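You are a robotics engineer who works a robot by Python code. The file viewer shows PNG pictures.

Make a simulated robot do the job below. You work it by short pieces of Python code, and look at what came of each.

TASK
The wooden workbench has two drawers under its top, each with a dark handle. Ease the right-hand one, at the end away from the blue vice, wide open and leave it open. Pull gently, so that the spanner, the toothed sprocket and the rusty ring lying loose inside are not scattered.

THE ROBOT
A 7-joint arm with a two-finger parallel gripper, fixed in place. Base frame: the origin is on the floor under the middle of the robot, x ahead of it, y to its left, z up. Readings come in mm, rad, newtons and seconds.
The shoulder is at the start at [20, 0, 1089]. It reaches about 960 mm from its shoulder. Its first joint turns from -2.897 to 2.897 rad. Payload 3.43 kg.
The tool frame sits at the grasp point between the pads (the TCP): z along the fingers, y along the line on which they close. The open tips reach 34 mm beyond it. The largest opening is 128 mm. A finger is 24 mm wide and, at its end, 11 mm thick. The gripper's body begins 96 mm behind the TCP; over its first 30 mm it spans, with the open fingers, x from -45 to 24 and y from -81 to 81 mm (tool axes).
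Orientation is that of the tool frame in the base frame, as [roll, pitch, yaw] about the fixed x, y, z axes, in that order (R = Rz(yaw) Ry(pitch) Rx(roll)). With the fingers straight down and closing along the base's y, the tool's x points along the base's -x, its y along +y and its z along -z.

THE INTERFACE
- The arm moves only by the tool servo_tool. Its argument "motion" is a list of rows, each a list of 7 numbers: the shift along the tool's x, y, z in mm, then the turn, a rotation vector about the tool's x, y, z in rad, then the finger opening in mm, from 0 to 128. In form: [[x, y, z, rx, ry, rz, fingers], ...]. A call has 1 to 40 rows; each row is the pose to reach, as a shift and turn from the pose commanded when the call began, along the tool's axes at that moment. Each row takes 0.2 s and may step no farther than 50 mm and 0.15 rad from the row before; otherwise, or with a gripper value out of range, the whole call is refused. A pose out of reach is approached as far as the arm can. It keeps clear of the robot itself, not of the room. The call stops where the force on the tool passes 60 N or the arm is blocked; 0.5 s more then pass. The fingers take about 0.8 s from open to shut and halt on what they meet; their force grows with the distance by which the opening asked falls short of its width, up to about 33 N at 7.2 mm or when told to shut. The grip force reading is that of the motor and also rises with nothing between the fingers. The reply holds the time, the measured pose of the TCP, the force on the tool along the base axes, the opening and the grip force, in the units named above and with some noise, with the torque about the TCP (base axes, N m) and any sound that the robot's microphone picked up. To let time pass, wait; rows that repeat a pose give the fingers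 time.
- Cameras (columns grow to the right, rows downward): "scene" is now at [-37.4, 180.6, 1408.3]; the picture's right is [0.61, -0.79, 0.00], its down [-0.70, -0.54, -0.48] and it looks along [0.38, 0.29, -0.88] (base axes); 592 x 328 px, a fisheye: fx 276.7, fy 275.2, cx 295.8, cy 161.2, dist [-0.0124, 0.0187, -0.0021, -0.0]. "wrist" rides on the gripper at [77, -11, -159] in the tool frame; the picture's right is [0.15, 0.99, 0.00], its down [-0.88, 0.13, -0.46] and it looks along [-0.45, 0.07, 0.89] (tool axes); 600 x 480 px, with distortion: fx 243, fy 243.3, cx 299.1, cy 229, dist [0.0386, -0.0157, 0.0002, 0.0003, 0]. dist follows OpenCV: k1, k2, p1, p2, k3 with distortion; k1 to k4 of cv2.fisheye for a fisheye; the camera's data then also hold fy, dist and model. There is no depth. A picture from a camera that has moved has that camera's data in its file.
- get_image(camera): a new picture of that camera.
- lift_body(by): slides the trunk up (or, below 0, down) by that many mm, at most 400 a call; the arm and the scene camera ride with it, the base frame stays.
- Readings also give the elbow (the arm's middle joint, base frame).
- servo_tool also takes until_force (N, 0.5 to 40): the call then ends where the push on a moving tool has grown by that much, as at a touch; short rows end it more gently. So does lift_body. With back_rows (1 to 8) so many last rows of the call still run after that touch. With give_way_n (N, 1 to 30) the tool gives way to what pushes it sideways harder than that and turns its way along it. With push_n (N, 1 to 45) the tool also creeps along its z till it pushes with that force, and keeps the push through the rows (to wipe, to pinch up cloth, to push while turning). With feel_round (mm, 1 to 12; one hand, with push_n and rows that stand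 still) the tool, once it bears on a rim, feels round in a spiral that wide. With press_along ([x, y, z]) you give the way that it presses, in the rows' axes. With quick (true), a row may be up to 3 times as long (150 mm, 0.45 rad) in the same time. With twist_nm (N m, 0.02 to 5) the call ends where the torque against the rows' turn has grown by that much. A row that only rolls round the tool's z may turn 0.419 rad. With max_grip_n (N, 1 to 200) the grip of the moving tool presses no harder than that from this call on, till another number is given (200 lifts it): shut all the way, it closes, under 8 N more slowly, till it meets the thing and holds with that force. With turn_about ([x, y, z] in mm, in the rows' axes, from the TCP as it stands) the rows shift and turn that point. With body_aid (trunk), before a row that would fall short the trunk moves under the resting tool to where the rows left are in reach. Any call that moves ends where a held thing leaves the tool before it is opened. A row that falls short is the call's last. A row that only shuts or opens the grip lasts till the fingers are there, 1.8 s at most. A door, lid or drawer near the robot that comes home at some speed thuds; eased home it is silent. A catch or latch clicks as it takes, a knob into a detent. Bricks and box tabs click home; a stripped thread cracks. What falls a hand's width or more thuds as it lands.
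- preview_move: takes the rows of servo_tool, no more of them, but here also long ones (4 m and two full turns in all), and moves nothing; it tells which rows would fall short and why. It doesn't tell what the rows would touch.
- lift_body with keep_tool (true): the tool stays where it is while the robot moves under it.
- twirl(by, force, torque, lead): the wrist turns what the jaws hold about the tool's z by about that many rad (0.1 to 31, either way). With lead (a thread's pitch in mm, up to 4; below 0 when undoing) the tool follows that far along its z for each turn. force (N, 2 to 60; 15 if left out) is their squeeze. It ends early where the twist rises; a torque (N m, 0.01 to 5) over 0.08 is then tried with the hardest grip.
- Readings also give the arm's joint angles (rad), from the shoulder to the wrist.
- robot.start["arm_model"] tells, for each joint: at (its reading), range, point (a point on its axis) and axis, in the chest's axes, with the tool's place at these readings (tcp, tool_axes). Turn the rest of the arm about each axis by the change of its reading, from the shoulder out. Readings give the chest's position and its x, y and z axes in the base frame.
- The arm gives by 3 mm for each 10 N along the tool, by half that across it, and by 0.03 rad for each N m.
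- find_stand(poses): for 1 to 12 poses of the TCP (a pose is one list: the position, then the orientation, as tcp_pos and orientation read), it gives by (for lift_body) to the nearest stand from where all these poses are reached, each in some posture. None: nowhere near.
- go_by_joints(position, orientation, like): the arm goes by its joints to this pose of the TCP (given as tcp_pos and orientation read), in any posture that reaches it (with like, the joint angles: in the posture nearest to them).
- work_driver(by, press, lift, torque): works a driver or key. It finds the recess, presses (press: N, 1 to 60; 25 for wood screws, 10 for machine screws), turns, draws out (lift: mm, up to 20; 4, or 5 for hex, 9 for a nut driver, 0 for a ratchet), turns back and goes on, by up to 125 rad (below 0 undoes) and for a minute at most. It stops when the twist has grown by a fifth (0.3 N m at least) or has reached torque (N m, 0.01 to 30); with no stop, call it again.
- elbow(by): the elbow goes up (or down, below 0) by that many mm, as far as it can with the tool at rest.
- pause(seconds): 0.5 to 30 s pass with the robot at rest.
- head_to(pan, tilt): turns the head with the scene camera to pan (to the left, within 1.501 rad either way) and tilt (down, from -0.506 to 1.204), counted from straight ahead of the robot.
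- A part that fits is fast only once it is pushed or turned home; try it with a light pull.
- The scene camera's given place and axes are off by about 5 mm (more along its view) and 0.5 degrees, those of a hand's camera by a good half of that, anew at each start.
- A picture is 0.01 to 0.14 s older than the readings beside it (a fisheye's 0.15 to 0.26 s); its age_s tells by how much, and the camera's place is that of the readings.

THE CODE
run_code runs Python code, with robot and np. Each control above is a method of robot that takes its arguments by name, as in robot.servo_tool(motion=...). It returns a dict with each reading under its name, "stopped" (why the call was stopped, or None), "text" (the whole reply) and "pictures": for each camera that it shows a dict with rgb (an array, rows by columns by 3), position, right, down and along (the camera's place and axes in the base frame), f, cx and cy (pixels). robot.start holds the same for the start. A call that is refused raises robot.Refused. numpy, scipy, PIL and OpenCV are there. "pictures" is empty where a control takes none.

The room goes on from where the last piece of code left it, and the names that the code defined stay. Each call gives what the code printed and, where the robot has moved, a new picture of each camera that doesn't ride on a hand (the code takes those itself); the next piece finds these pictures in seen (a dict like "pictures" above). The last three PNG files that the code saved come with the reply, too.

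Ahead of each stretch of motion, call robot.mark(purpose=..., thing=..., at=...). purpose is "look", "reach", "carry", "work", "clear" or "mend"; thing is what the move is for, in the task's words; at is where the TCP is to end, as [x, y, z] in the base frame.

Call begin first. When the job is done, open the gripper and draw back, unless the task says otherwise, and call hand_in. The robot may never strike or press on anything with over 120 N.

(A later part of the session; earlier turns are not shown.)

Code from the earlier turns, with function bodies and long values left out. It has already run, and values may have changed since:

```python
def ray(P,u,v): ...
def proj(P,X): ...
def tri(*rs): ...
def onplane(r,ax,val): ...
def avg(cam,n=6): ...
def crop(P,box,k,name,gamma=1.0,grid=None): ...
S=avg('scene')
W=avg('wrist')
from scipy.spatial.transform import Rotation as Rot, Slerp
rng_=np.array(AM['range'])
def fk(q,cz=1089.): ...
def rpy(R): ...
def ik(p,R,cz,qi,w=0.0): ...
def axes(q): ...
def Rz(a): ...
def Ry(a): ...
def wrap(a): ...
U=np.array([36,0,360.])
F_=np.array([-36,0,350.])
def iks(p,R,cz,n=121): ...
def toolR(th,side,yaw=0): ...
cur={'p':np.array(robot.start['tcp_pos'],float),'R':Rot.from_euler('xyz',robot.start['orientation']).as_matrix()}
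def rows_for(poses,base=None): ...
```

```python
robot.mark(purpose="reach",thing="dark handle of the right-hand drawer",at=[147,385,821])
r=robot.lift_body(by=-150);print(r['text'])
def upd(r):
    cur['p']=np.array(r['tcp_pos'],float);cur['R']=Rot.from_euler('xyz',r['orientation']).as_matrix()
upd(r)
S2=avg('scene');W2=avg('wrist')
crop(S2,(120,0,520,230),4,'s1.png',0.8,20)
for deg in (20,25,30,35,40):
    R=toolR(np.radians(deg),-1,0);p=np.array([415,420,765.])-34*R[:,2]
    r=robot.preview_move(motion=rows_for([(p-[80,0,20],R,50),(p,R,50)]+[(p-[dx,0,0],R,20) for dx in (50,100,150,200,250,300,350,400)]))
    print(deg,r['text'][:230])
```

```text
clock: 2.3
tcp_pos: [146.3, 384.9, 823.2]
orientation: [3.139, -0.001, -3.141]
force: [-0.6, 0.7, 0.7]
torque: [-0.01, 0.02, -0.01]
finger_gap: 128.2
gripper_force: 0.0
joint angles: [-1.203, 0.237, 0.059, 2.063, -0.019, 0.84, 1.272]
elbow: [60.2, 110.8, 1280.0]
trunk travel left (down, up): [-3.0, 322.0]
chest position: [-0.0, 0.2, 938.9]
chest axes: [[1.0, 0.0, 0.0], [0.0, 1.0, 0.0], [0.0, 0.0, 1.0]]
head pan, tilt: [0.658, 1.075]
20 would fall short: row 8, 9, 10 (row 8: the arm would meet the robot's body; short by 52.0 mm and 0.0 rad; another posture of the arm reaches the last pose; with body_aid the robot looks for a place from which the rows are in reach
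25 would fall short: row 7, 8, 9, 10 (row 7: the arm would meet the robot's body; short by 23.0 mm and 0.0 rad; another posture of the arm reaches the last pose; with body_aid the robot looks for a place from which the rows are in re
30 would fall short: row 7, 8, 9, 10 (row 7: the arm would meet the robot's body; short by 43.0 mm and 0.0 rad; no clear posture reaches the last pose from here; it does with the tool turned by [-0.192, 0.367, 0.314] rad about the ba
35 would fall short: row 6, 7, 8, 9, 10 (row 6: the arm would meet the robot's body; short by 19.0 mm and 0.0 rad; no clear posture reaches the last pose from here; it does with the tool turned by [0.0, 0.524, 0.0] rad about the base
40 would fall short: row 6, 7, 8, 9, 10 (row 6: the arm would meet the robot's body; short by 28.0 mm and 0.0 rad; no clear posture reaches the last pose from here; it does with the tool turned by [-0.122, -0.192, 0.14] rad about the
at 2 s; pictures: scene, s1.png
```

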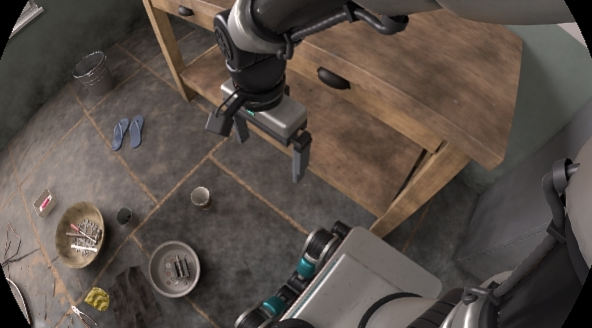

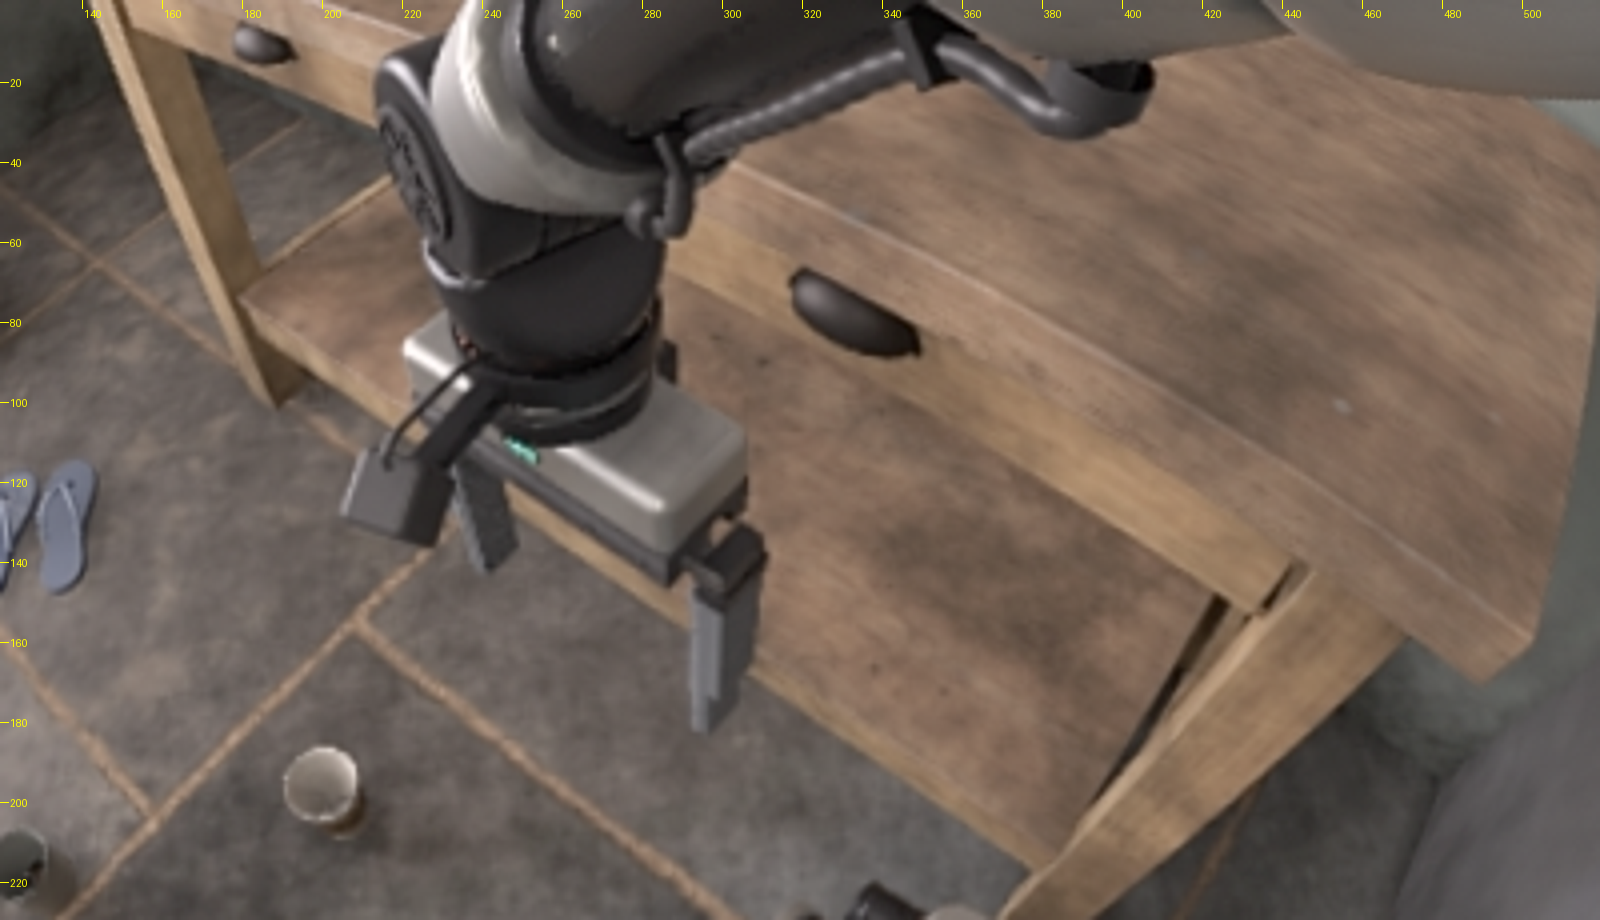

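```python
S2=avg('scene',12)
crop(S2,(300,50,370,110),16,'s1.png',0.7,5)
crop(S,(295,85,365,145),16,'s2.png',0.7,5)
crop(W2,(0,0,600,480),2,'w1.png',0.8,20)
print(S2['position'],W2['position'])
print('dot',tri(ray(S,428.5,139.5),ray(S2,454.7,100.8)))
print('top corner',tri(ray(S,466.5,190.5),ray(S2,503,159.5)))
print('top lower corner',tri(ray(S,456.5,198),ray(S2,489.5,170.5)))
print('drawer lower corner',tri(ray(S,412.5,179),ray(S2,432.5,153)))
print('handle r tip',tri(ray(S,342,122.7),ray(S2,349.3,88)))
```

```text
[ -37.4  180.6 1258.5] [ 69.9 372.1 981.3]
dot (array([436.3, 132.4, 882. ]), [0.1, 0.1])
top corner (array([370.2, -10. , 882.4]), [0.7, 0.7])
top lower corner (array([369.8,  -9.1, 834.2]), [0.9, 0.9])
drawer lower corner (array([422.7, 103.6, 712.4]), [1.5, 1.5])
handle r tip (array([428.6, 368.6, 753.9]), [0.7, 0.7])
at 2 s; pictures: s1.png, s2.png, w1.png
```

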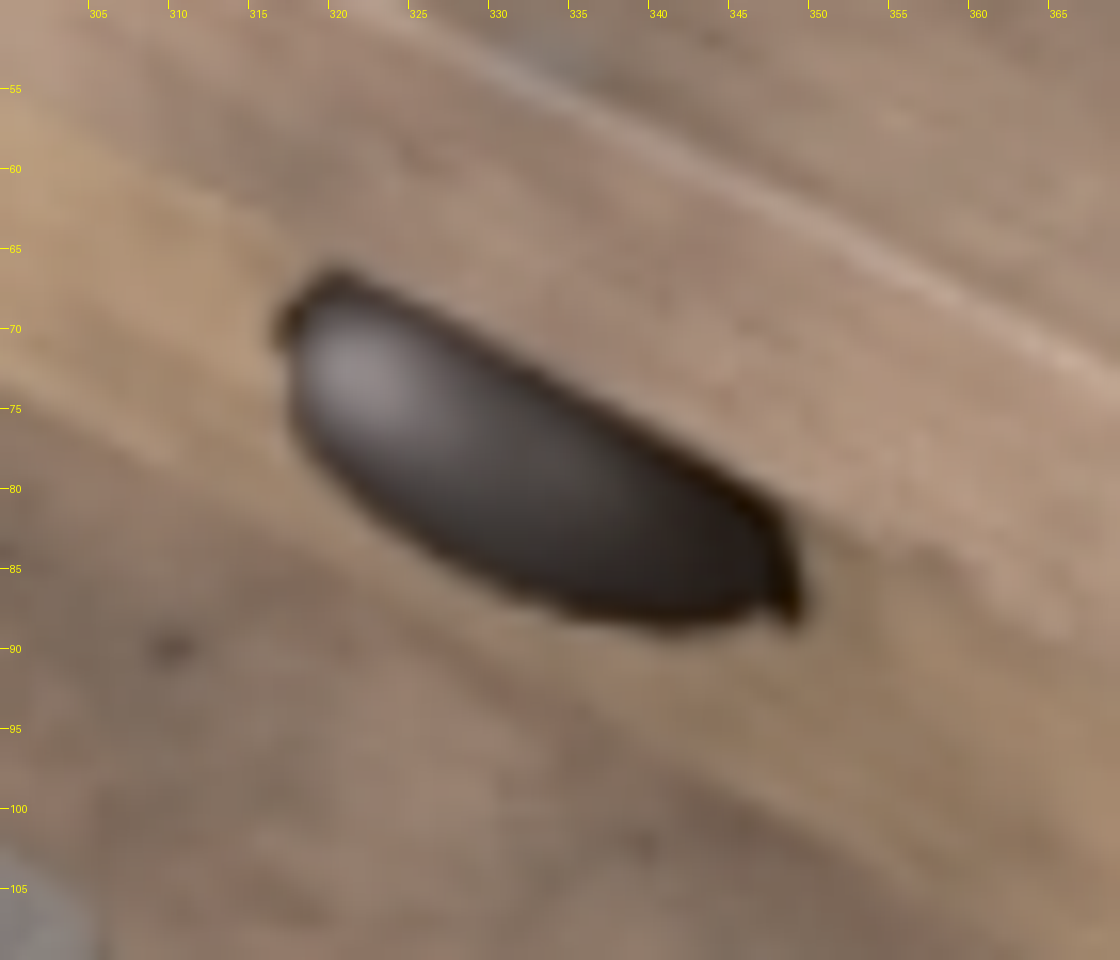

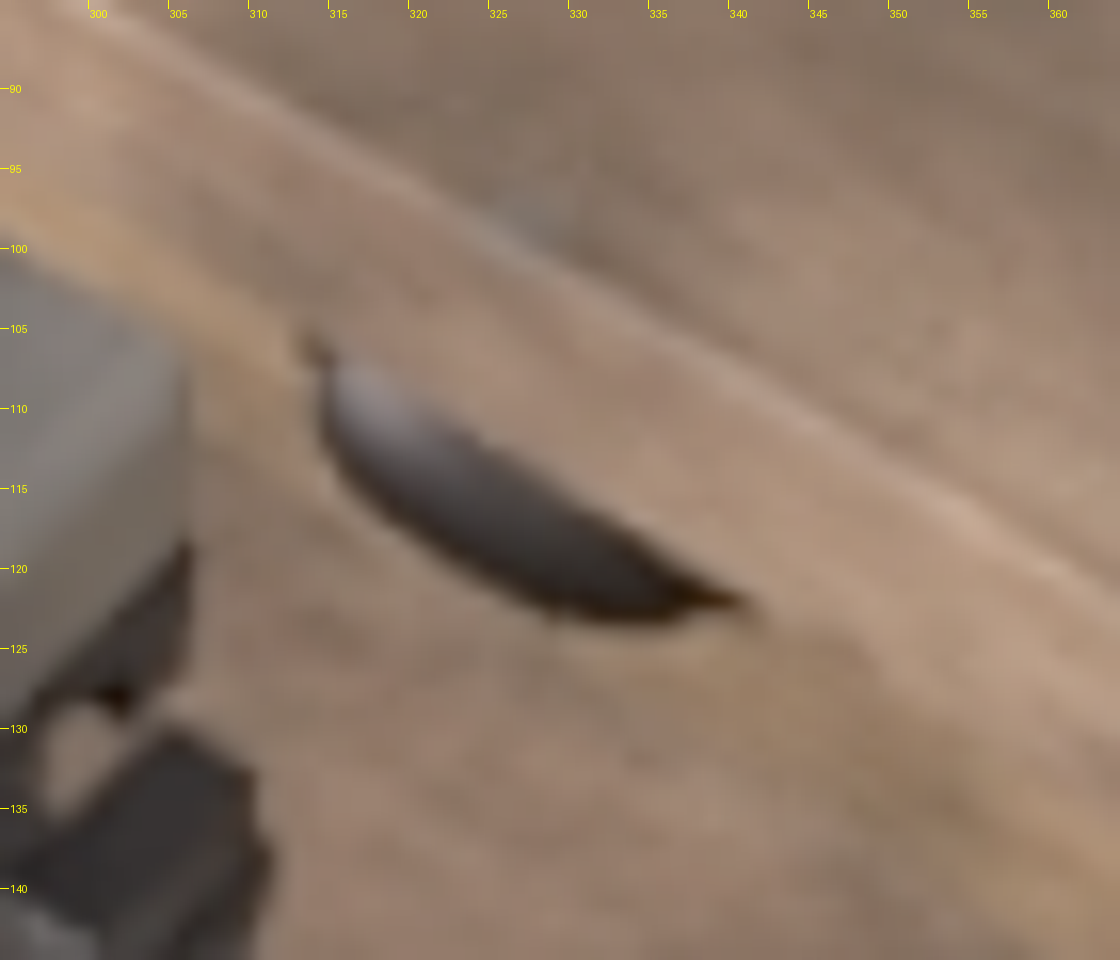

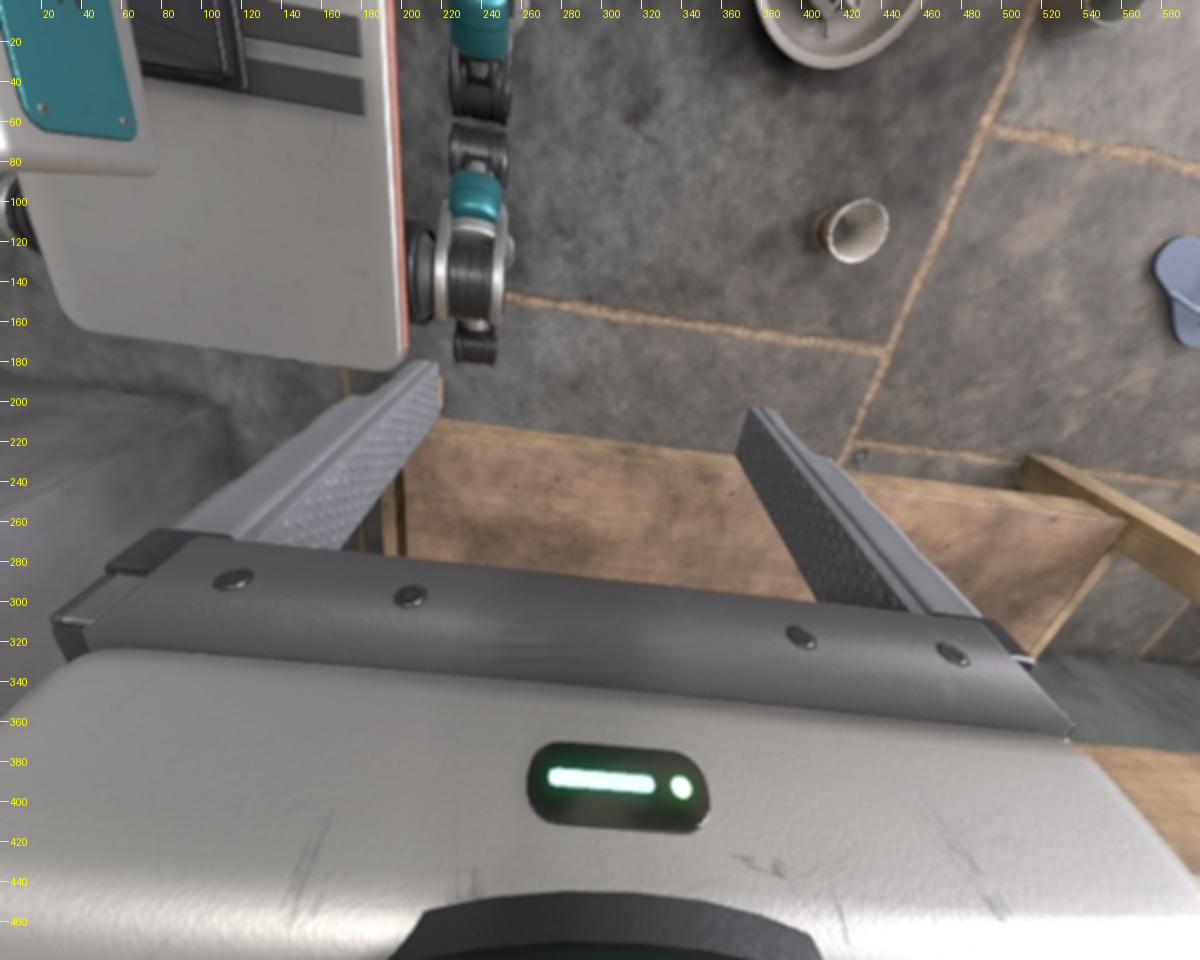

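```python
cur['p']=np.array([146.3,384.9,822.]);cur['R']=np.diag([-1.,1,-1])
def ease(n,a=0.25):
    t=np.linspace(0,1,400);v=np.minimum(1,np.minimum(t/a,(1-t)/a));v=0.5-0.5*np.cos(np.pi*v);s=np.cumsum(v);s/=s[-1]
    return np.interp(np.arange(1,n+1)/n,t,s)
def path(p1,R1,g0,g1,n):
    sl=Slerp([0,1],Rot.from_matrix([cur['R'],R1]))
    return [(cur['p']+(np.array(p1)-cur['p'])*s,sl(min(s,1)).as_matrix(),g0+(g1-g0)*s) for s in ease(n)]
Rg=toolR(np.radians(8),-1)
pp=path([295,412,750],Rg,128,60,24)
for p,R,g in pp[::2]: print(p.round(),(p-251*R[:,2]).round(),(p+R@[77,-11,-159]).round())
rows=rows_for(pp);print(rows[-1])
print(robot.preview_move(motion=rows)['text'])
for deg in (-10,-5,0,5,10,15):
    R=toolR(np.radians(deg),-1,0);p=np.array([412,412,780.])-34*R[:,2]
    r=robot.preview_move(motion=rows_for(pp+[(p,R,50)]+[(p-[dx,0,0],R,20) for dx in (50,100,150,200,250,300,350,400,450)]))
    print(deg,r['text'][:230])
```

```text
[147. 385. 822.] [ 146.  385. 1073.] [ 69. 374. 981.]
[151. 386. 820.] [ 141.  396. 1070.] [ 68. 378. 976.]
[163. 388. 814.] [ 124.  423. 1059.] [ 64. 388. 960.]
[180. 391. 806.] [ 100.  453. 1036.] [ 60. 398. 936.]
[196. 394. 798.] [  75.  475. 1003.] [ 58. 402. 908.]
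[213. 397. 790.] [ 53. 487. 962.] [ 59. 401. 878.]
[229. 400. 782.] [ 36. 490. 915.] [ 65. 395. 847.]
[246. 403. 774.] [ 25. 483. 864.] [ 75. 384. 816.]
[262. 406. 766.] [ 23. 467. 812.] [ 90. 370. 787.]
[279. 409. 758.] [ 30. 443. 762.] [111. 353. 761.]
[291. 411. 752.] [ 41. 421. 727.] [129. 340. 744.]
[295. 412. 750.] [ 46. 412. 716.] [136. 335. 739.]
[-148.7, 27.100000000000023, 72.0, 1.3113106013253018, -1.3113106013253018, -1.1399049148899063, 60.0]
every row is in reach
-10 would fall short: row 34 (row 34: the arm would meet the robot's body; short by 47.0 mm and 0.0 rad; another posture of the arm reaches the last pose; with body_aid the robot looks for a place from which the rows are in reach)
-5 would fall short: row 33, 34 (row 33: the arm would meet the robot's body; short by 31.0 mm and 0.0 rad; another posture of the arm reaches the last pose; with body_aid the robot looks for a place from which the rows are in reach)
0 would fall short: row 32, 33, 34 (row 32: the arm would meet the robot's body; short by 6.0 mm and 0.0 rad; another posture of the arm reaches the last pose; with body_aid the robot looks for a place from which the rows are in rea
5 would fall short: row 32, 33, 34 (row 32: the arm would meet the robot's body; short by 31.0 mm and 0.0 rad; another posture of the arm reaches the last pose; with body_aid the robot looks for a place from which the rows are in re
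10 would fall short: row 31, 32, 33, 34 (row 31: the arm would meet the robot's body; short by 6.0 mm and 0.0 rad; another posture of the arm reaches the last pose; with body_aid the robot looks for a place from which the rows are in
15 would fall short: row 31, 32, 33, 34 (row 31: the arm would meet the robot's body; short by 31.0 mm and 0.0 rad; another posture of the arm reaches the last pose; with body_aid the robot looks for a place from which the rows are i
at 2 s; pictures: scene
```

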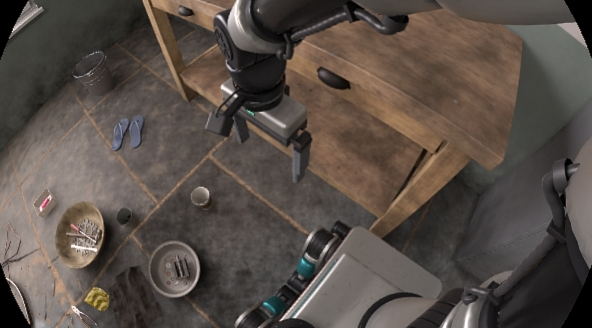

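```python
robot.mark(purpose="reach",thing="dark handle of the right-hand drawer",at=[305,412,760])
Rg=toolR(np.radians(5),-1)
pp=path([305,412,760],Rg,128,60,23)
def run(pp,**kw):
    r=robot.servo_tool(motion=rows_for(pp),**kw);print(r['text'])
    if r['stopped']: upd(r)
    else: cur['p']=np.array(pp[-1][0],float);cur['R']=pp[-1][1]
    return r
r=run(pp)
W3=avg('wrist');S3=avg('scene')
crop(W3,(0,0,600,480),2,'w1.png',0.8,20)
print({k:v for k,v in W3.items() if k!='rgb'})
```

```text
clock: 3.2
tcp_pos: [146.8, 385.1, 822.4]
orientation: [-3.14, 0.0, -3.139]
force: [-0.1, -0.4, 0.3]
torque: [-0.04, 0.0, 0.01]
finger_gap: 128.2
gripper_force: 0.0
joint angles: [-1.201, 0.241, 0.059, 2.063, -0.021, 0.84, 1.271]
elbow: [64.8, 112.5, 1278.8]
joints allow a turn about the tool's z of: [0.0, -5.236]
trunk travel left (down, up): [-3.0, 321.0]
chest position: [-0.0, 0.2, 939.0]
chest axes: [[1.0, 0.0, 0.0], [0.0, 1.0, -0.0001], [0.0, 0.0001, 1.0]]
head pan, tilt: [0.658, 1.075]
stops so far: 1
stopped in row 3: the arm was blocked (arm near the robot's body); the commanded pose is now the measured one
{'position': array([ 70. , 372.1, 980.8]), 'right': array([-0.15,  0.99, -0.  ]), 'down': array([0.88, 0.13, 0.46]), 'along': array([ 0.45,  0.07, -0.89]), 'f': 243.0, 'cx': 299.1, 'cy': 229.0, 'fy': 243.3, 'dist': array([ 0.04, -0.02,  0.  ,  0.  ,  0.  ]), 'model': 'radial', 'age_s': 0.036}
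at 3 s; pictures: scene, w1.png
```

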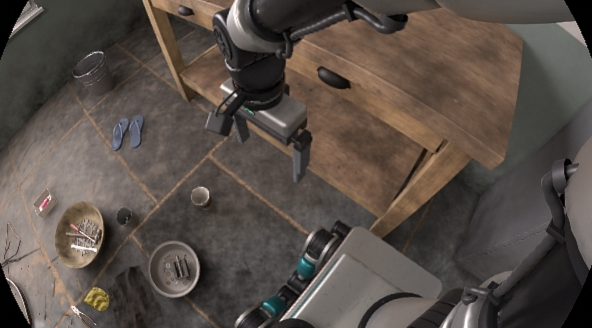

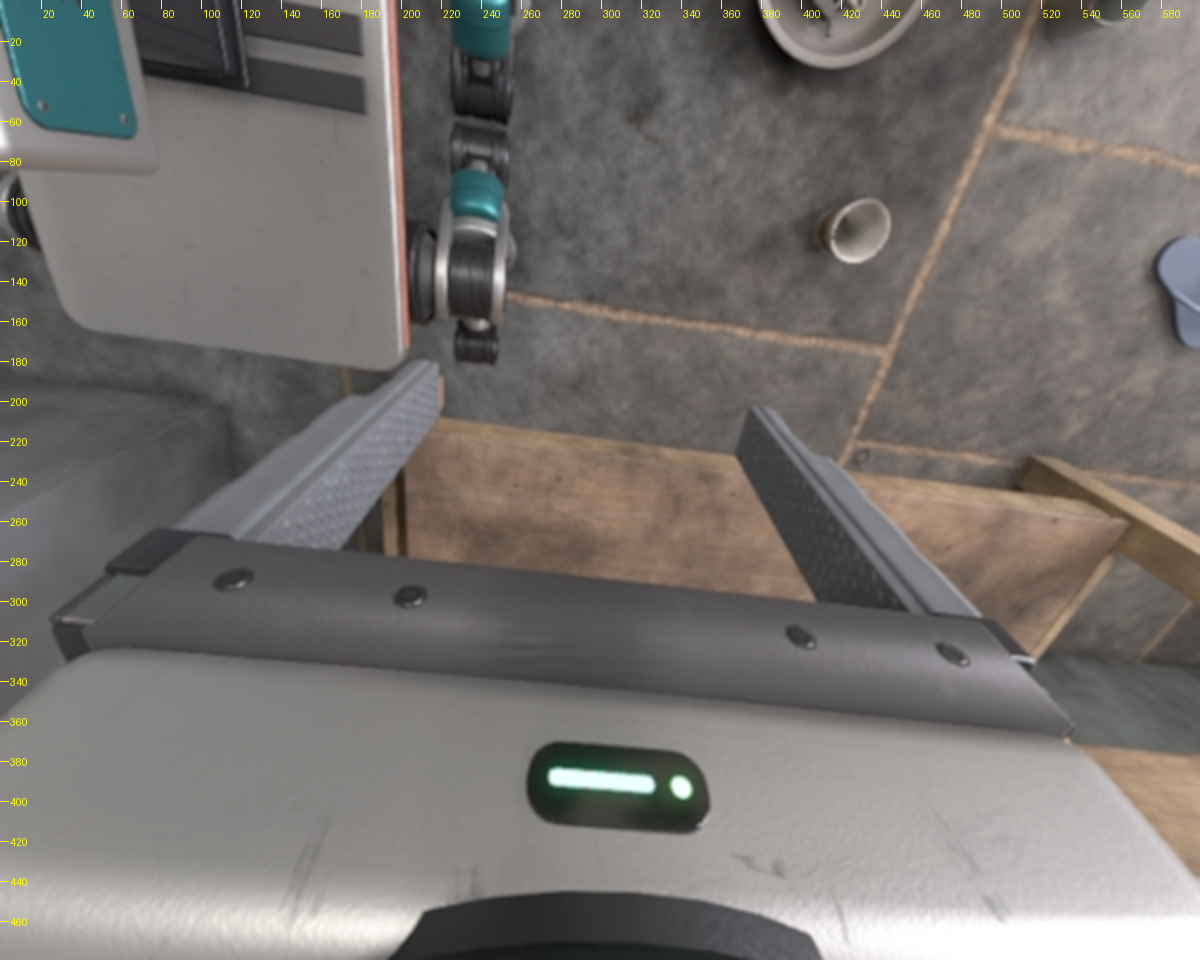

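```python
print('old',robot.preview_move(motion=rows_for(path([305,412,760],Rg,128,60,23)))['text'])
def bez(P,s):
    P=[np.array(p,float) for p in P]
    while len(P)>1:P=[a+(b-a)*s for a,b in zip(P[:-1],P[1:])]
    return P[0]
pg=np.array([310,412,760.])
w0=cur['p']-251*cur['R'][:,2];w1=pg-251*Rg[:,2]
sl=Slerp([0,1],Rot.from_matrix([cur['R'],Rg]))
pp=[]
for s in ease(28,0.2)[1:]:
    R=sl(min(1,s)**1.35).as_matrix();w=bez([w0,w0+[55,15,-90],w1+[25,20,110],w1],s)
    pp.append((w+251*R[:,2],R,128+(60-128)*s))
for p,R,g in pp[::2]:
    tips=[p+R@[a*12,b*(g/2+11),34] for a in(1,-1) for b in (1,-1)]
    print(p.round(),(p-251*R[:,2]).round(),round(max(t[0] for t in tips)))
rows=np.array(rows_for(pp));print(np.linalg.norm(np.diff(rows[:,3:6],axis=0),axis=1).max())
print(robot.preview_move(motion=rows.tolist())['text'])
```

```text
old every row is in reach
[149. 385. 820.] [ 148.  386. 1071.] 161
[162. 381. 806.] [ 155.  388. 1057.] 177
[185. 370. 783.] [ 161.  393. 1032.] 206
[209. 357. 761.] [ 161.  398. 1004.] 237
[231. 344. 742.] [155. 403. 974.] 266
[252. 334. 729.] [146. 408. 944.] 293
[272. 328. 721.] [133. 412. 913.] 317
[289. 327. 720.] [119. 415. 881.] 337
[303. 333. 723.] [104. 418. 849.] 351
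[313. 346. 732.] [ 89. 418. 817.] 359
[317. 366. 743.] [ 75. 418. 786.] 358
[315. 392. 754.] [ 65. 415. 757.] 350
[311. 409. 759.] [ 61. 412. 741.] 348
[310. 412. 760.] [ 60. 412. 738.] 347
0.1227230516154977
every row is in reach
at 3 s; pictures: scene
```

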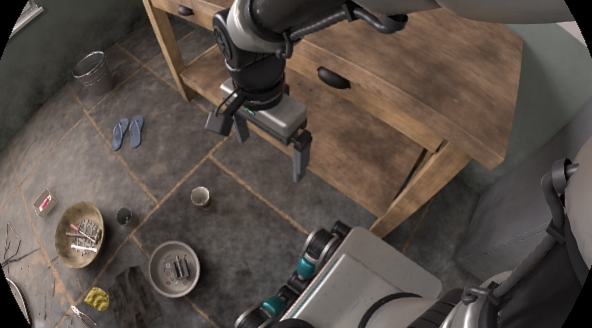

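```python
pg=np.array([305,412,760.]);w1=pg-251*Rg[:,2]
pp=[]
for s in ease(26,0.2)[2:]:
    R=sl(min(1,s)**1.35).as_matrix();w=bez([w0,w0+[55,5,-90],w1+[25,75,120],w1],s)
    pp.append((w+251*R[:,2],R,128+(60-128)*s))
rows=np.array(rows_for(pp));print(np.linalg.norm(np.diff(rows[:,3:6],axis=0),axis=1).max(),rows[0])
t=robot.preview_move(motion=rows.tolist())['text'];print(t)
if t.startswith('every'):
    robot.mark(purpose="reach",thing="dark handle of the right-hand drawer",at=[305,412,760])
    r=run(pp)
    W3=avg('wrist');S3=avg('scene')
    crop(W3,(0,0,600,480),2,'w1.png',0.8,20)
    print({k:v for k,v in W3.items() if k!='rgb'})
```

```text
0.13200404814215919 [ -8.47  -2.53   9.38   0.01  -0.01  -0.01 125.66]
every row is in reach
clock: 8.8
tcp_pos: [304.6, 412.0, 759.5]
orientation: [-1.482, -0.001, -1.572]
force: [0.4, 0.4, -0.4]
torque: [-0.02, -0.06, 0.0]
finger_gap: 58.9
gripper_force: 0.1
joint angles: [-1.799, 1.124, -0.344, 1.941, -1.471, 1.361, 1.445]
elbow: [-44.6, 333.5, 1065.6]
joints allow a turn about the tool's z of: [0.873, -4.363]
trunk travel left (down, up): [-3.0, 321.0]
chest position: [-0.5, -0.9, 938.2]
chest axes: [[1.0, 0.0, 0.0], [0.0, 1.0, 0.0], [0.0, 0.0, 1.0]]
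head pan, tilt: [0.658, 1.075]
stops so far: 1
{'position': array([145.4, 333.7, 755.9]), 'right': array([ 0.09, -0.15, -0.99]), 'down': array([-0.44,  0.88, -0.17]), 'along': array([0.89, 0.45, 0.01]), 'f': 243.0, 'cx': 299.1, 'cy': 229.0, 'fy': 243.3, 'dist': array([ 0.04, -0.02,  0.  ,  0.  ,  0.  ]), 'model': 'radial', 'age_s': 0.036}
at 9 s; pictures: scene, w1.png
```

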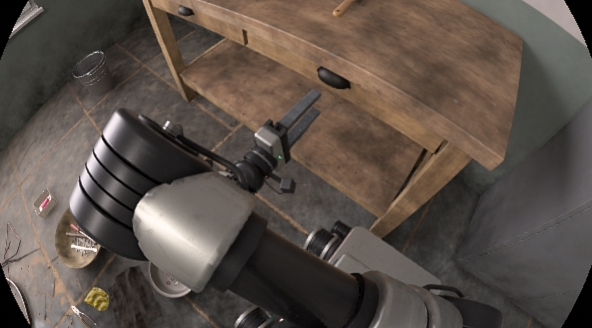

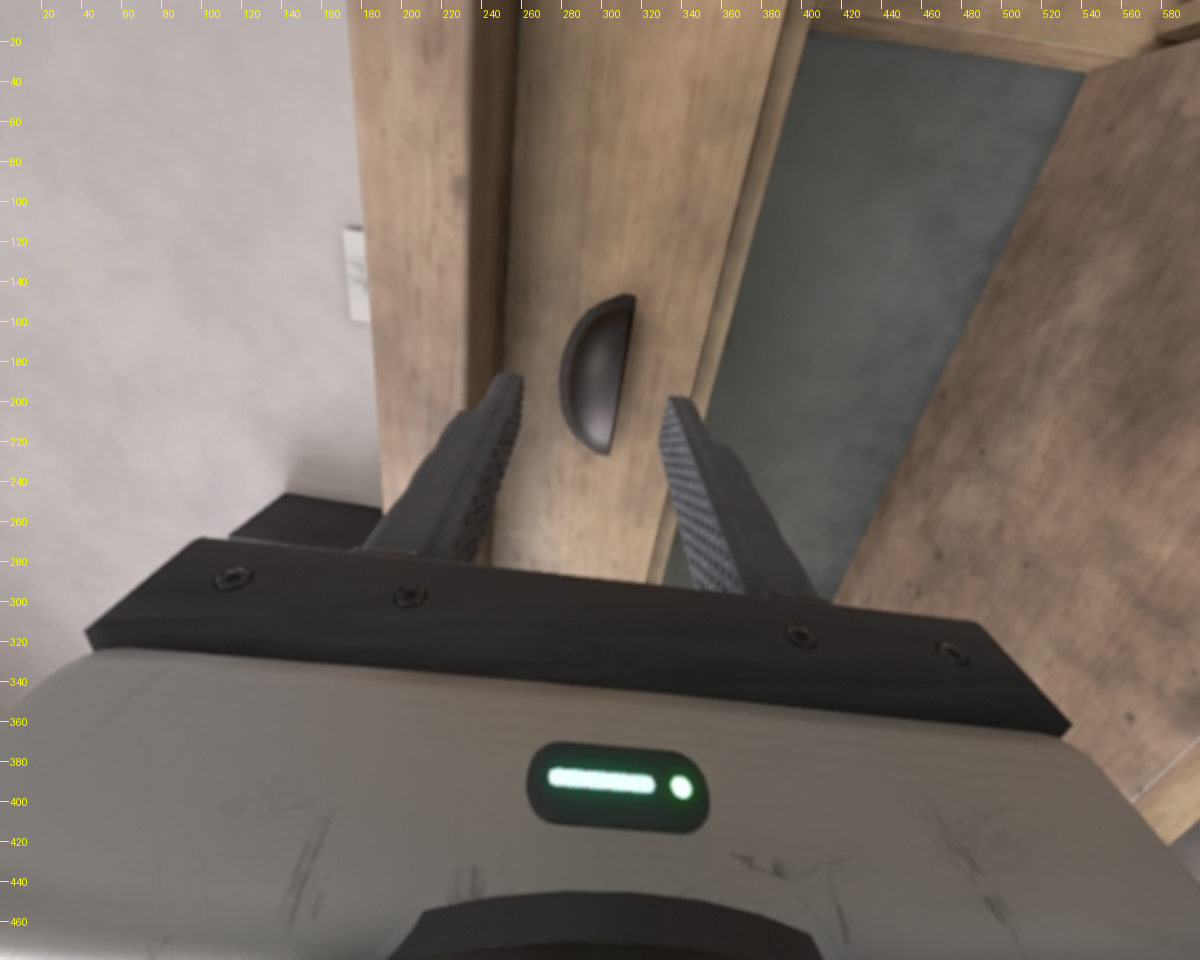

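```python
W3=avg('wrist',12);S3=avg('scene',12)
crop(W3,(220,130,380,250),9,'w1.png',0.7,10)
crop(S3,(270,55,360,145),12,'s1.png',0.7,5)
```

```text
at 9 s; pictures: w1.png, s1.png
```

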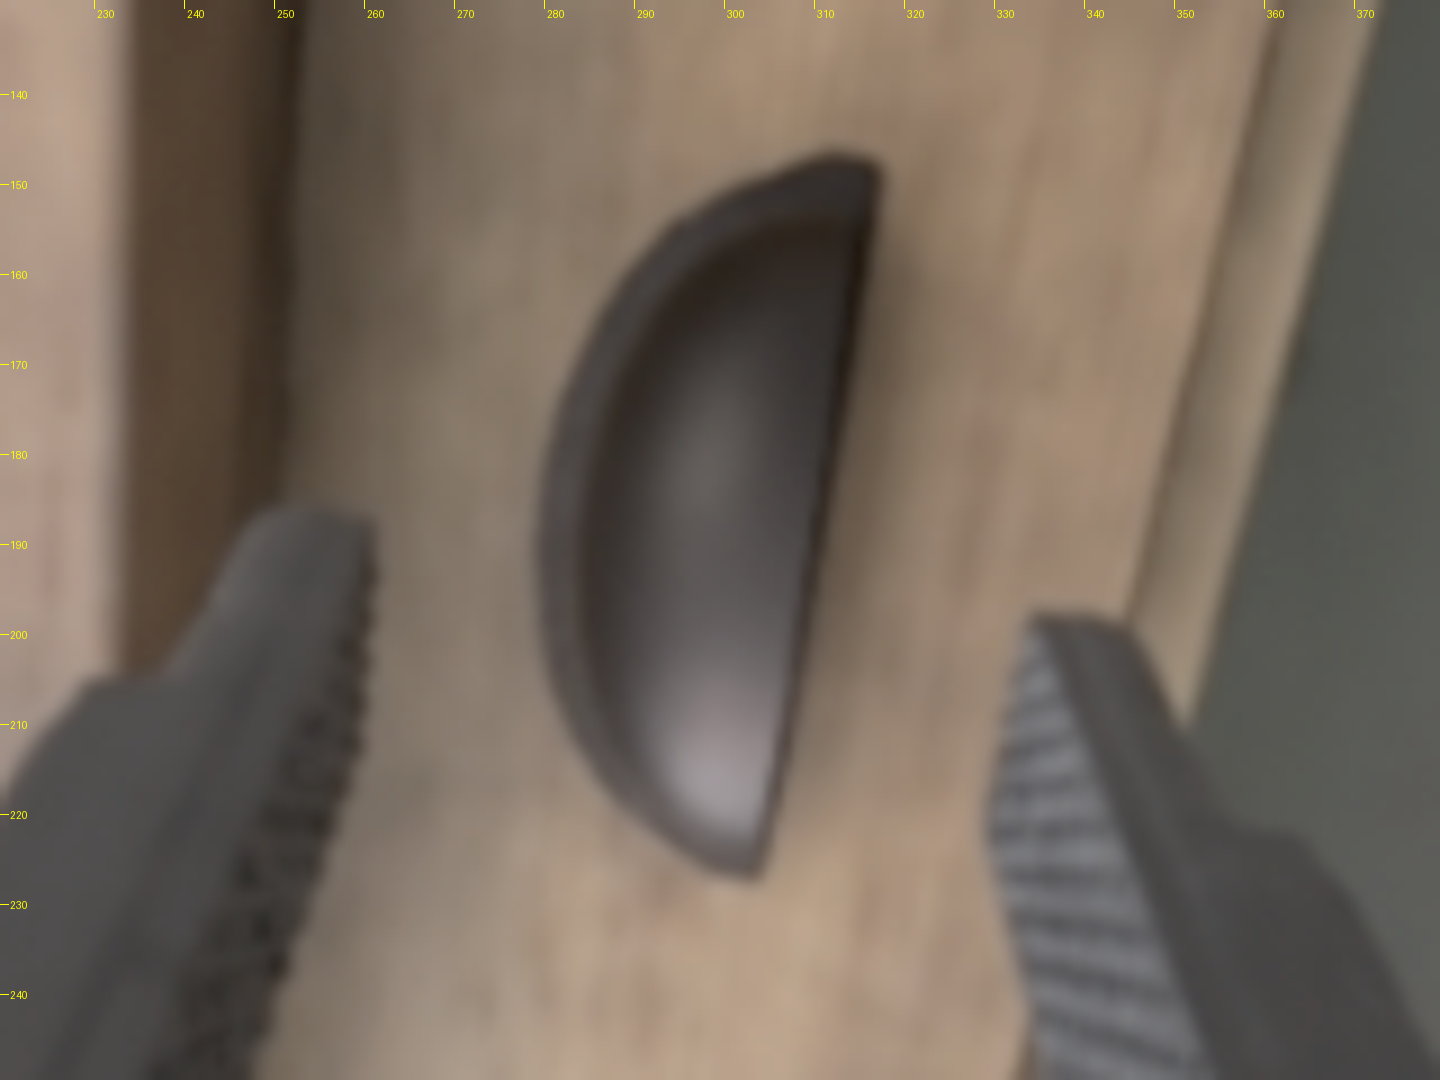

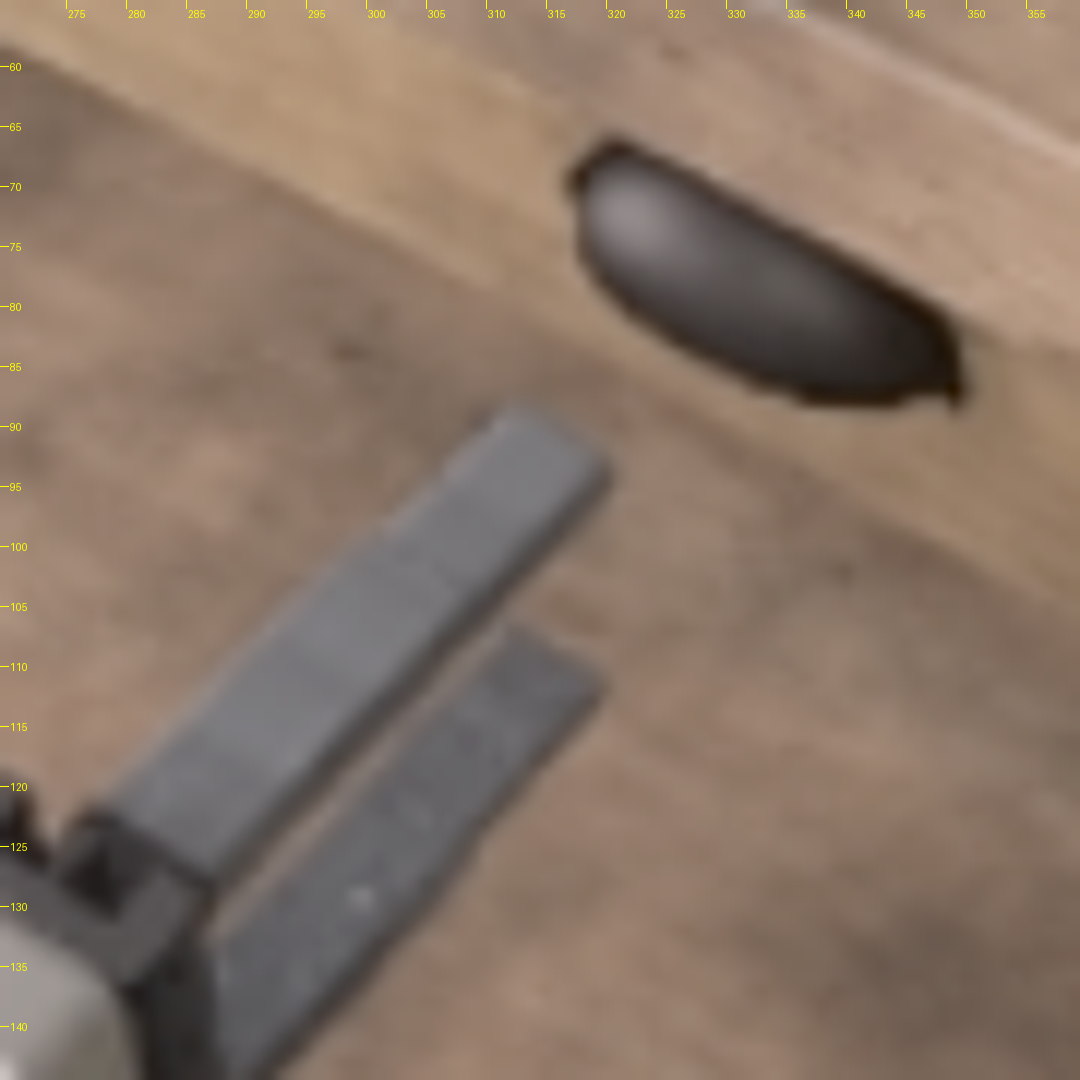

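```python
print('R corner',tri(ray(W3,317.5,147),ray(S3,349.3,88.3)))
print('L corner',tri(ray(W3,304.3,227.7),ray(S3,316.3,70.3)))
Rm=Rot.from_euler('xyz',r['orientation']).as_matrix();pm=np.array(r['tcp_pos'])
for nm,t in dict(up_in_near=[12,-29.5,34],up_in_far=[-12,-29.5,34],lo_in_near=[12,29.5,34],lo_in_far=[-12,29.5,34],up_out_near=[12,-40.5,34],up_out_far=[-12,-40.5,34]).items():
    X=pm+Rm@t;print(nm,X,proj(W3,X),proj(S3,X))
for x in (420,425,430):
    print(x,'dome top',onplane(ray(W3,284,187),0,x),'flange top',onplane(ray(W3,279,187),0,x),'dome side',onplane(ray(W3,316,153.5),0,x),'drawer top',onplane(ray(W3,251.5,170),0,x),'bottom',onplane(ray(W3,346,192),0,x),'corners',onplane(ray(W3,317.5,147),0,x),onplane(ray(W3,304.3,227.7),0,x))
print('rim',[onplane(ray(S3,*p),2,754) for p in [(317.5,75),(322,81),(327,84.3),(332,86.8),(340,88.6),(346,87.5)]])
print('top lower edge',[onplane(ray(W3,233.5,170),0,x) for x in (380,390)],[onplane(ray(S3,335,73),0,x) for x in (380,390)])
print('drawer bottom edge',[onplane(ray(S3,*p),2,715) for p in [(270.5,58.5),(300,73),(432.5,153)]])
```

```text
R corner (array([428.2, 370.6, 754.3]), [1.5, 1.5])
L corner (array([430.4, 473.4, 753.5]), [0.3, 0.3])
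up_in_near [335.84 399.99 791.91] [[264.47 190.62]] [[319.74  93.17]]
up_in_far [335.86 423.99 791.89] [[262.26 217.  ]] [[311.21  88.47]]
lo_in_near [341.07 399.93 733.14] [[334.68 200.41]] [[319.33 107.94]]
lo_in_far [341.1  423.93 733.12] [[328.95 225.81]] [[311.42 103.37]]
up_out_near [334.86 400.01 802.87] [[251.04 188.73]] [[319.81  90.17]]
up_out_far [334.89 424.01 802.84] [[249.53 215.31]] [[311.16  85.46]]
420 dome top [420.  420.8 785.3] flange top [420.  421.9 791.1] dome side [420.  377.8 755. ] drawer top [420.  407.5 824.6] bottom [420.  414.4 713.4] corners [420.  370.9 754.7] [420.  468.6 753.6]
425 dome top [425.  422.4 785.8] flange top [425.  423.5 791.7] dome side [425.  378.6 755. ] drawer top [425.  408.9 825.9] bottom [425.  415.8 712.6] corners [425.  371.6 754.6] [425.  471.1 753.6]
430 dome top [430.  424.  786.3] flange top [430.  425.1 792.4] dome side [430.  379.4 755. ] drawer top [430.  410.2 827.1] bottom [430.  417.3 711.8] corners [430.  372.3 754.6] [430.  473.5 753.5]
rim [array([416.8, 459.8, 754. ]), array([405.4, 437.8, 754. ]), array([403.5, 421.1, 754. ]), array([404.1, 406.2, 754. ]), array([411.9, 387. , 754. ]), array([425.2, 377.2, 754. ])]
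top lower edge [array([380. , 399.8, 832.4]), array([390. , 402.6, 835.7])] [array([380. , 391.4, 829.3]), array([390. , 396.5, 819. ])]
drawer bottom edge [array([426.9, 634.8, 715. ]), array([427.9, 525. , 715. ]), array([421.6, 105.4, 715. ])]
at 9 s; pictures: none, as the robot has not moved
```

```python
Rg=toolR(np.radians(2),-1)
robot.mark(purpose="reach",thing="dark handle of the right-hand drawer",at=[392,423,768])
p0=cur['p'].copy();p1=np.array([380,423,768.]);sl=Slerp([0,1],Rot.from_matrix([cur['R'],Rg]))
pp=[(bez([p0,p1-[40,0,0],p1],s),sl(min(1,s)).as_matrix(),43) for s in ease(8,0.4)]
r=run(pp)
W4=avg('wrist',10);S4=avg('scene',10)
crop(W4,(220,130,380,280),8,'w1.png',0.7,10)
crop(S4,(280,50,370,130),12,'s1.png',0.7,5)
```

```text
clock: 11.0
tcp_pos: [380.8, 423.0, 768.0]
orientation: [-1.535, -0.001, -1.572]
force: [-0.3, -0.1, 0.6]
torque: [0.03, 0.04, 0.02]
finger_gap: 43.0
gripper_force: 0.1
joint angles: [-1.676, 1.1, -0.412, 1.897, -1.602, 1.23, 1.412]
elbow: [3.6, 337.2, 1073.0]
joints allow a turn about the tool's z of: [1.571, -4.363]
trunk travel left (down, up): [-3.0, 321.0]
chest position: [-0.5, -0.9, 938.2]
chest axes: [[1.0, 0.0, 0.0], [0.0, 1.0, 0.0], [0.0, 0.0, 1.0]]
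head pan, tilt: [0.658, 1.075]
stops so far: 1
at 11 s; pictures: scene, w1.png, s1.png
```

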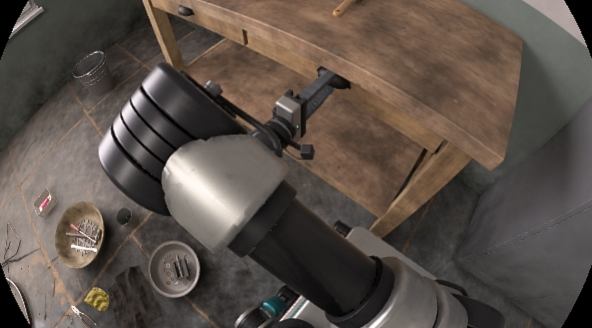

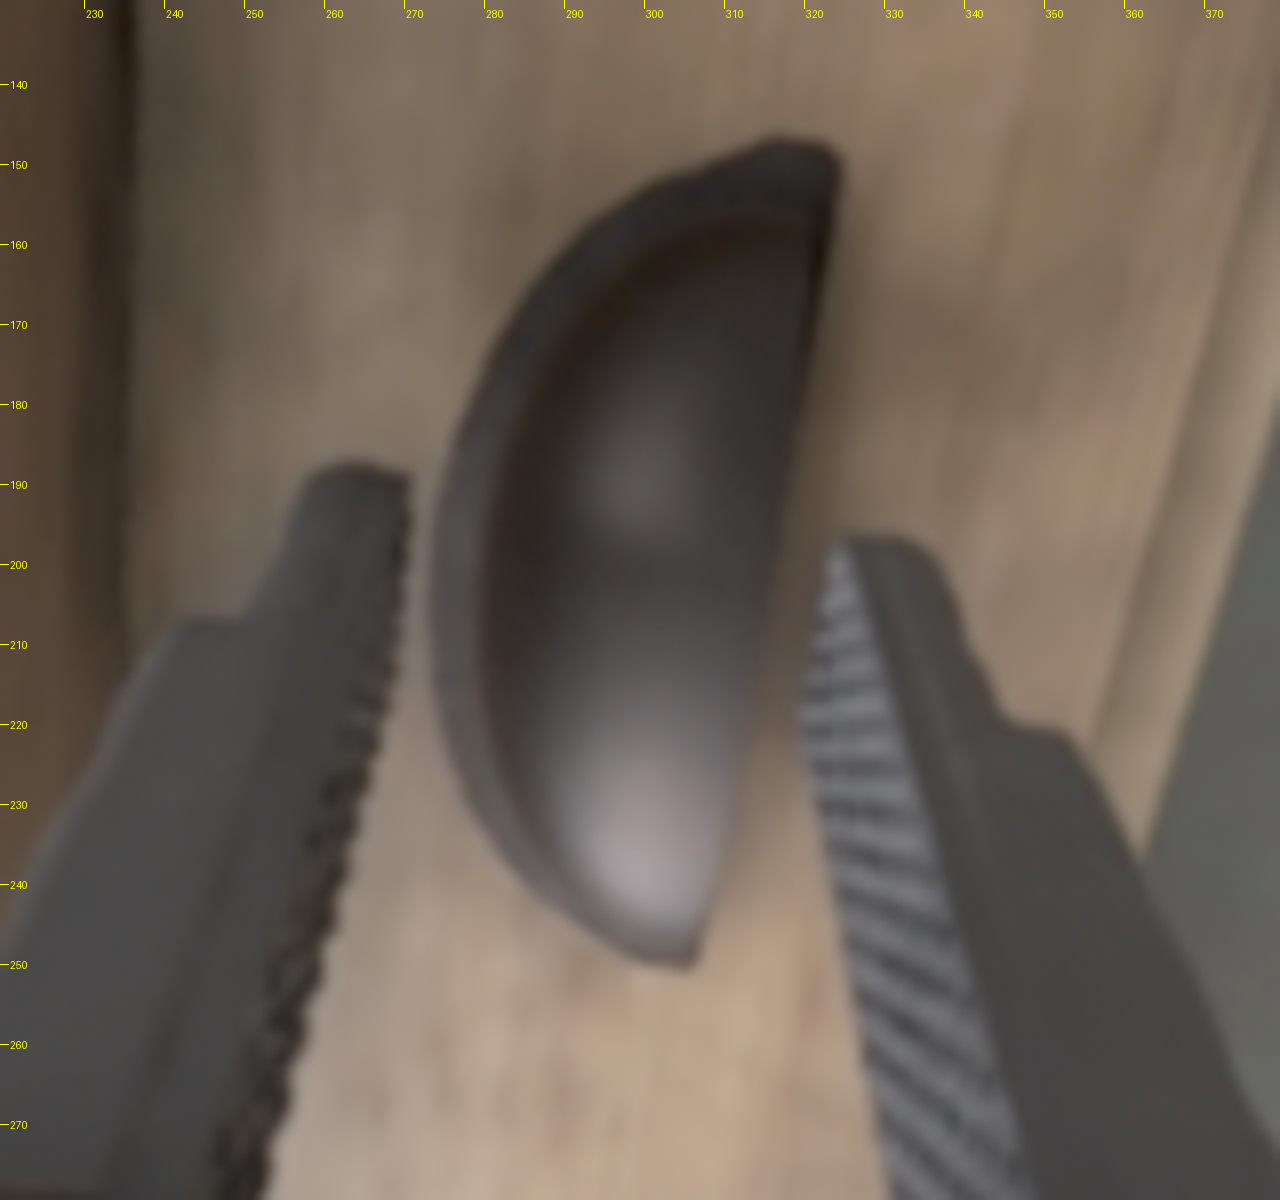

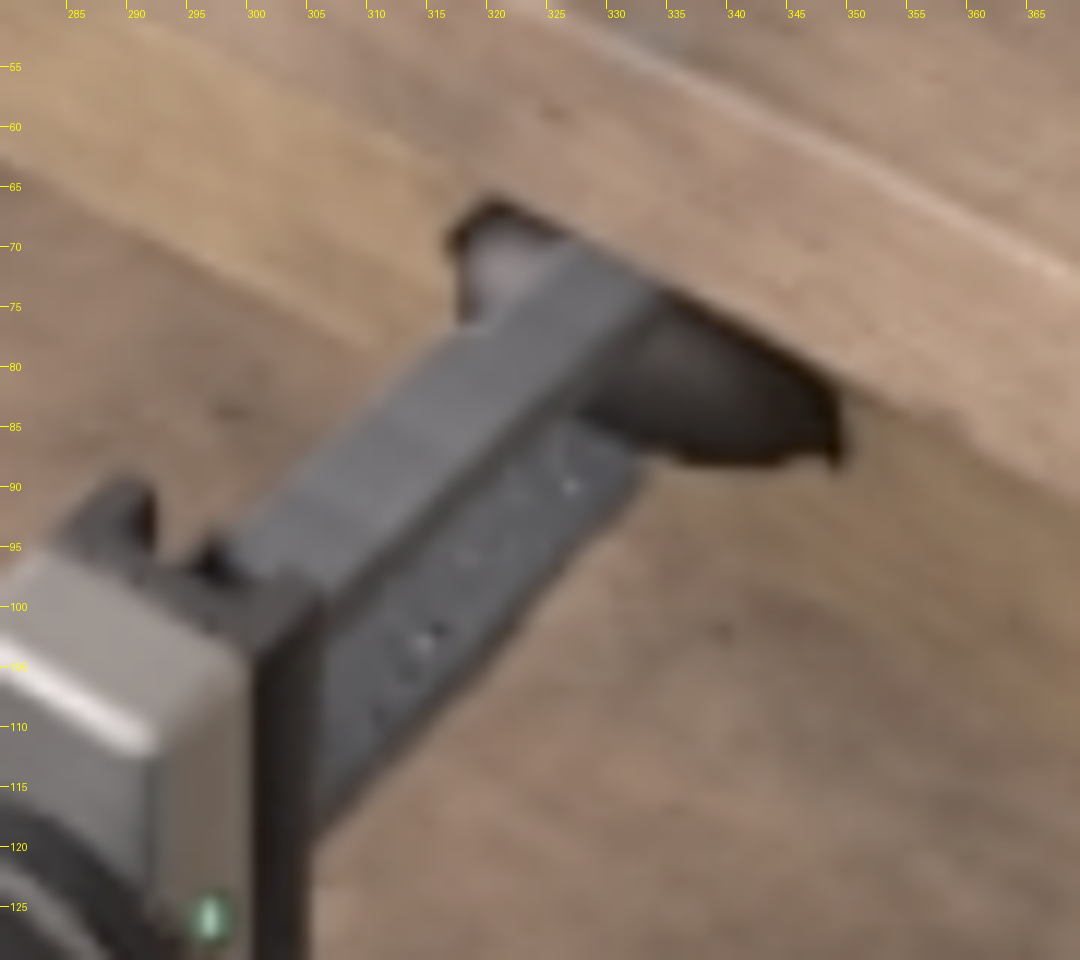

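```python
print('R corner',tri(ray(W3,317.5,147),ray(W4,325,147.8)))
print('L corner',tri(ray(W3,304.3,227.7),ray(W4,306.5,251)))
Rm=Rot.from_euler('xyz',r['orientation']).as_matrix();pm=np.array(r['tcp_pos'])
print('tips seen',onplane(ray(W4,271,188.5),0,414),onplane(ray(W4,324,196.5),0,415.5),onplane(ray(W4,319.5,219),0,415.5))
for x in (427,):
    print(x,'dome top',onplane(ray(W4,280,202),0,x),'flange top',onplane(ray(W4,273.5,202),0,x),'corners',onplane(ray(W4,325,147.8),0,x),onplane(ray(W4,306.5,251),0,x))
p=np.array([393,423,768.])
for d in (2,0):
    print(robot.preview_move(motion=rows_for([(p-[dx,0,0],toolR(np.radians(d),-1),20) for dx in range(0,400,10)]))['text'])
```

```text
R corner (array([445. , 374.5, 754.5]), [0.2, 0.2])
L corner (array([439. , 478.2, 753.7]), [0.4, 0.4])
tips seen [414.  408.5 794.8] [415.5 408.9 750.4] [415.5 429.7 750.2]
427 dome top [427. 424. 787.] flange top [427.  425.  792.8] corners [427.  372.2 756.1] [427.  471.1 755.1]
would fall short: row 37, 38, 39, 40 (row 37: the arm would meet the robot's body; short by 9.0 mm and 0.0 rad; another posture of the arm reaches the last pose; with body_aid the robot looks for a place from which the rows are in reach)
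would fall short: row 38, 39, 40 (row 38: the arm would meet the robot's body; short by 9.0 mm and 0.0 rad; another posture of the arm reaches the last pose; with body_aid the robot looks for a place from which the rows are in reach)
at 11 s; pictures: scene
```

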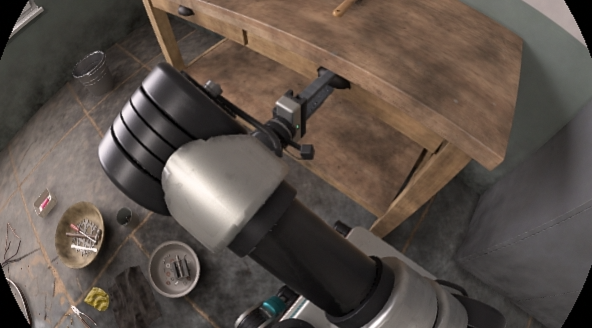

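```python
pp=[(np.array([x,min(425,423+(x-380)*0.4),768.]),Rg,43) for x in [382,385,388]+list(np.arange(389.5,410,1.5))]
r=run(pp,until_force=3.5)
W5=avg('wrist',6)
crop(W5,(220,130,380,280),6,'w1.png',0.7,10)
```

```text
clock: 14.3
tcp_pos: [401.4, 424.7, 767.5]
orientation: [-1.535, -0.001, -1.572]
force: [-0.5, 0.2, 0.3]
torque: [-0.01, -0.01, 0.01]
finger_gap: 43.0
gripper_force: 0.0
joint angles: [-1.641, 1.11, -0.431, 1.871, -1.635, 1.204, 1.412]
elbow: [12.7, 332.8, 1071.2]
joints allow a turn about the tool's z of: [1.571, -4.363]
trunk travel left (down, up): [-4.0, 321.0]
chest position: [-0.5, -0.9, 938.2]
chest axes: [[1.0, 0.0, 0.0], [0.0, 1.0, 0.0], [0.0, 0.0, 1.0]]
head pan, tilt: [0.658, 1.075]
stops so far: 1
stopped in row 14: the force on the tool changed by as much as was asked; the commanded pose now lies on the row's line, as far along as the tool got
at 14 s; pictures: scene, w1.png
```

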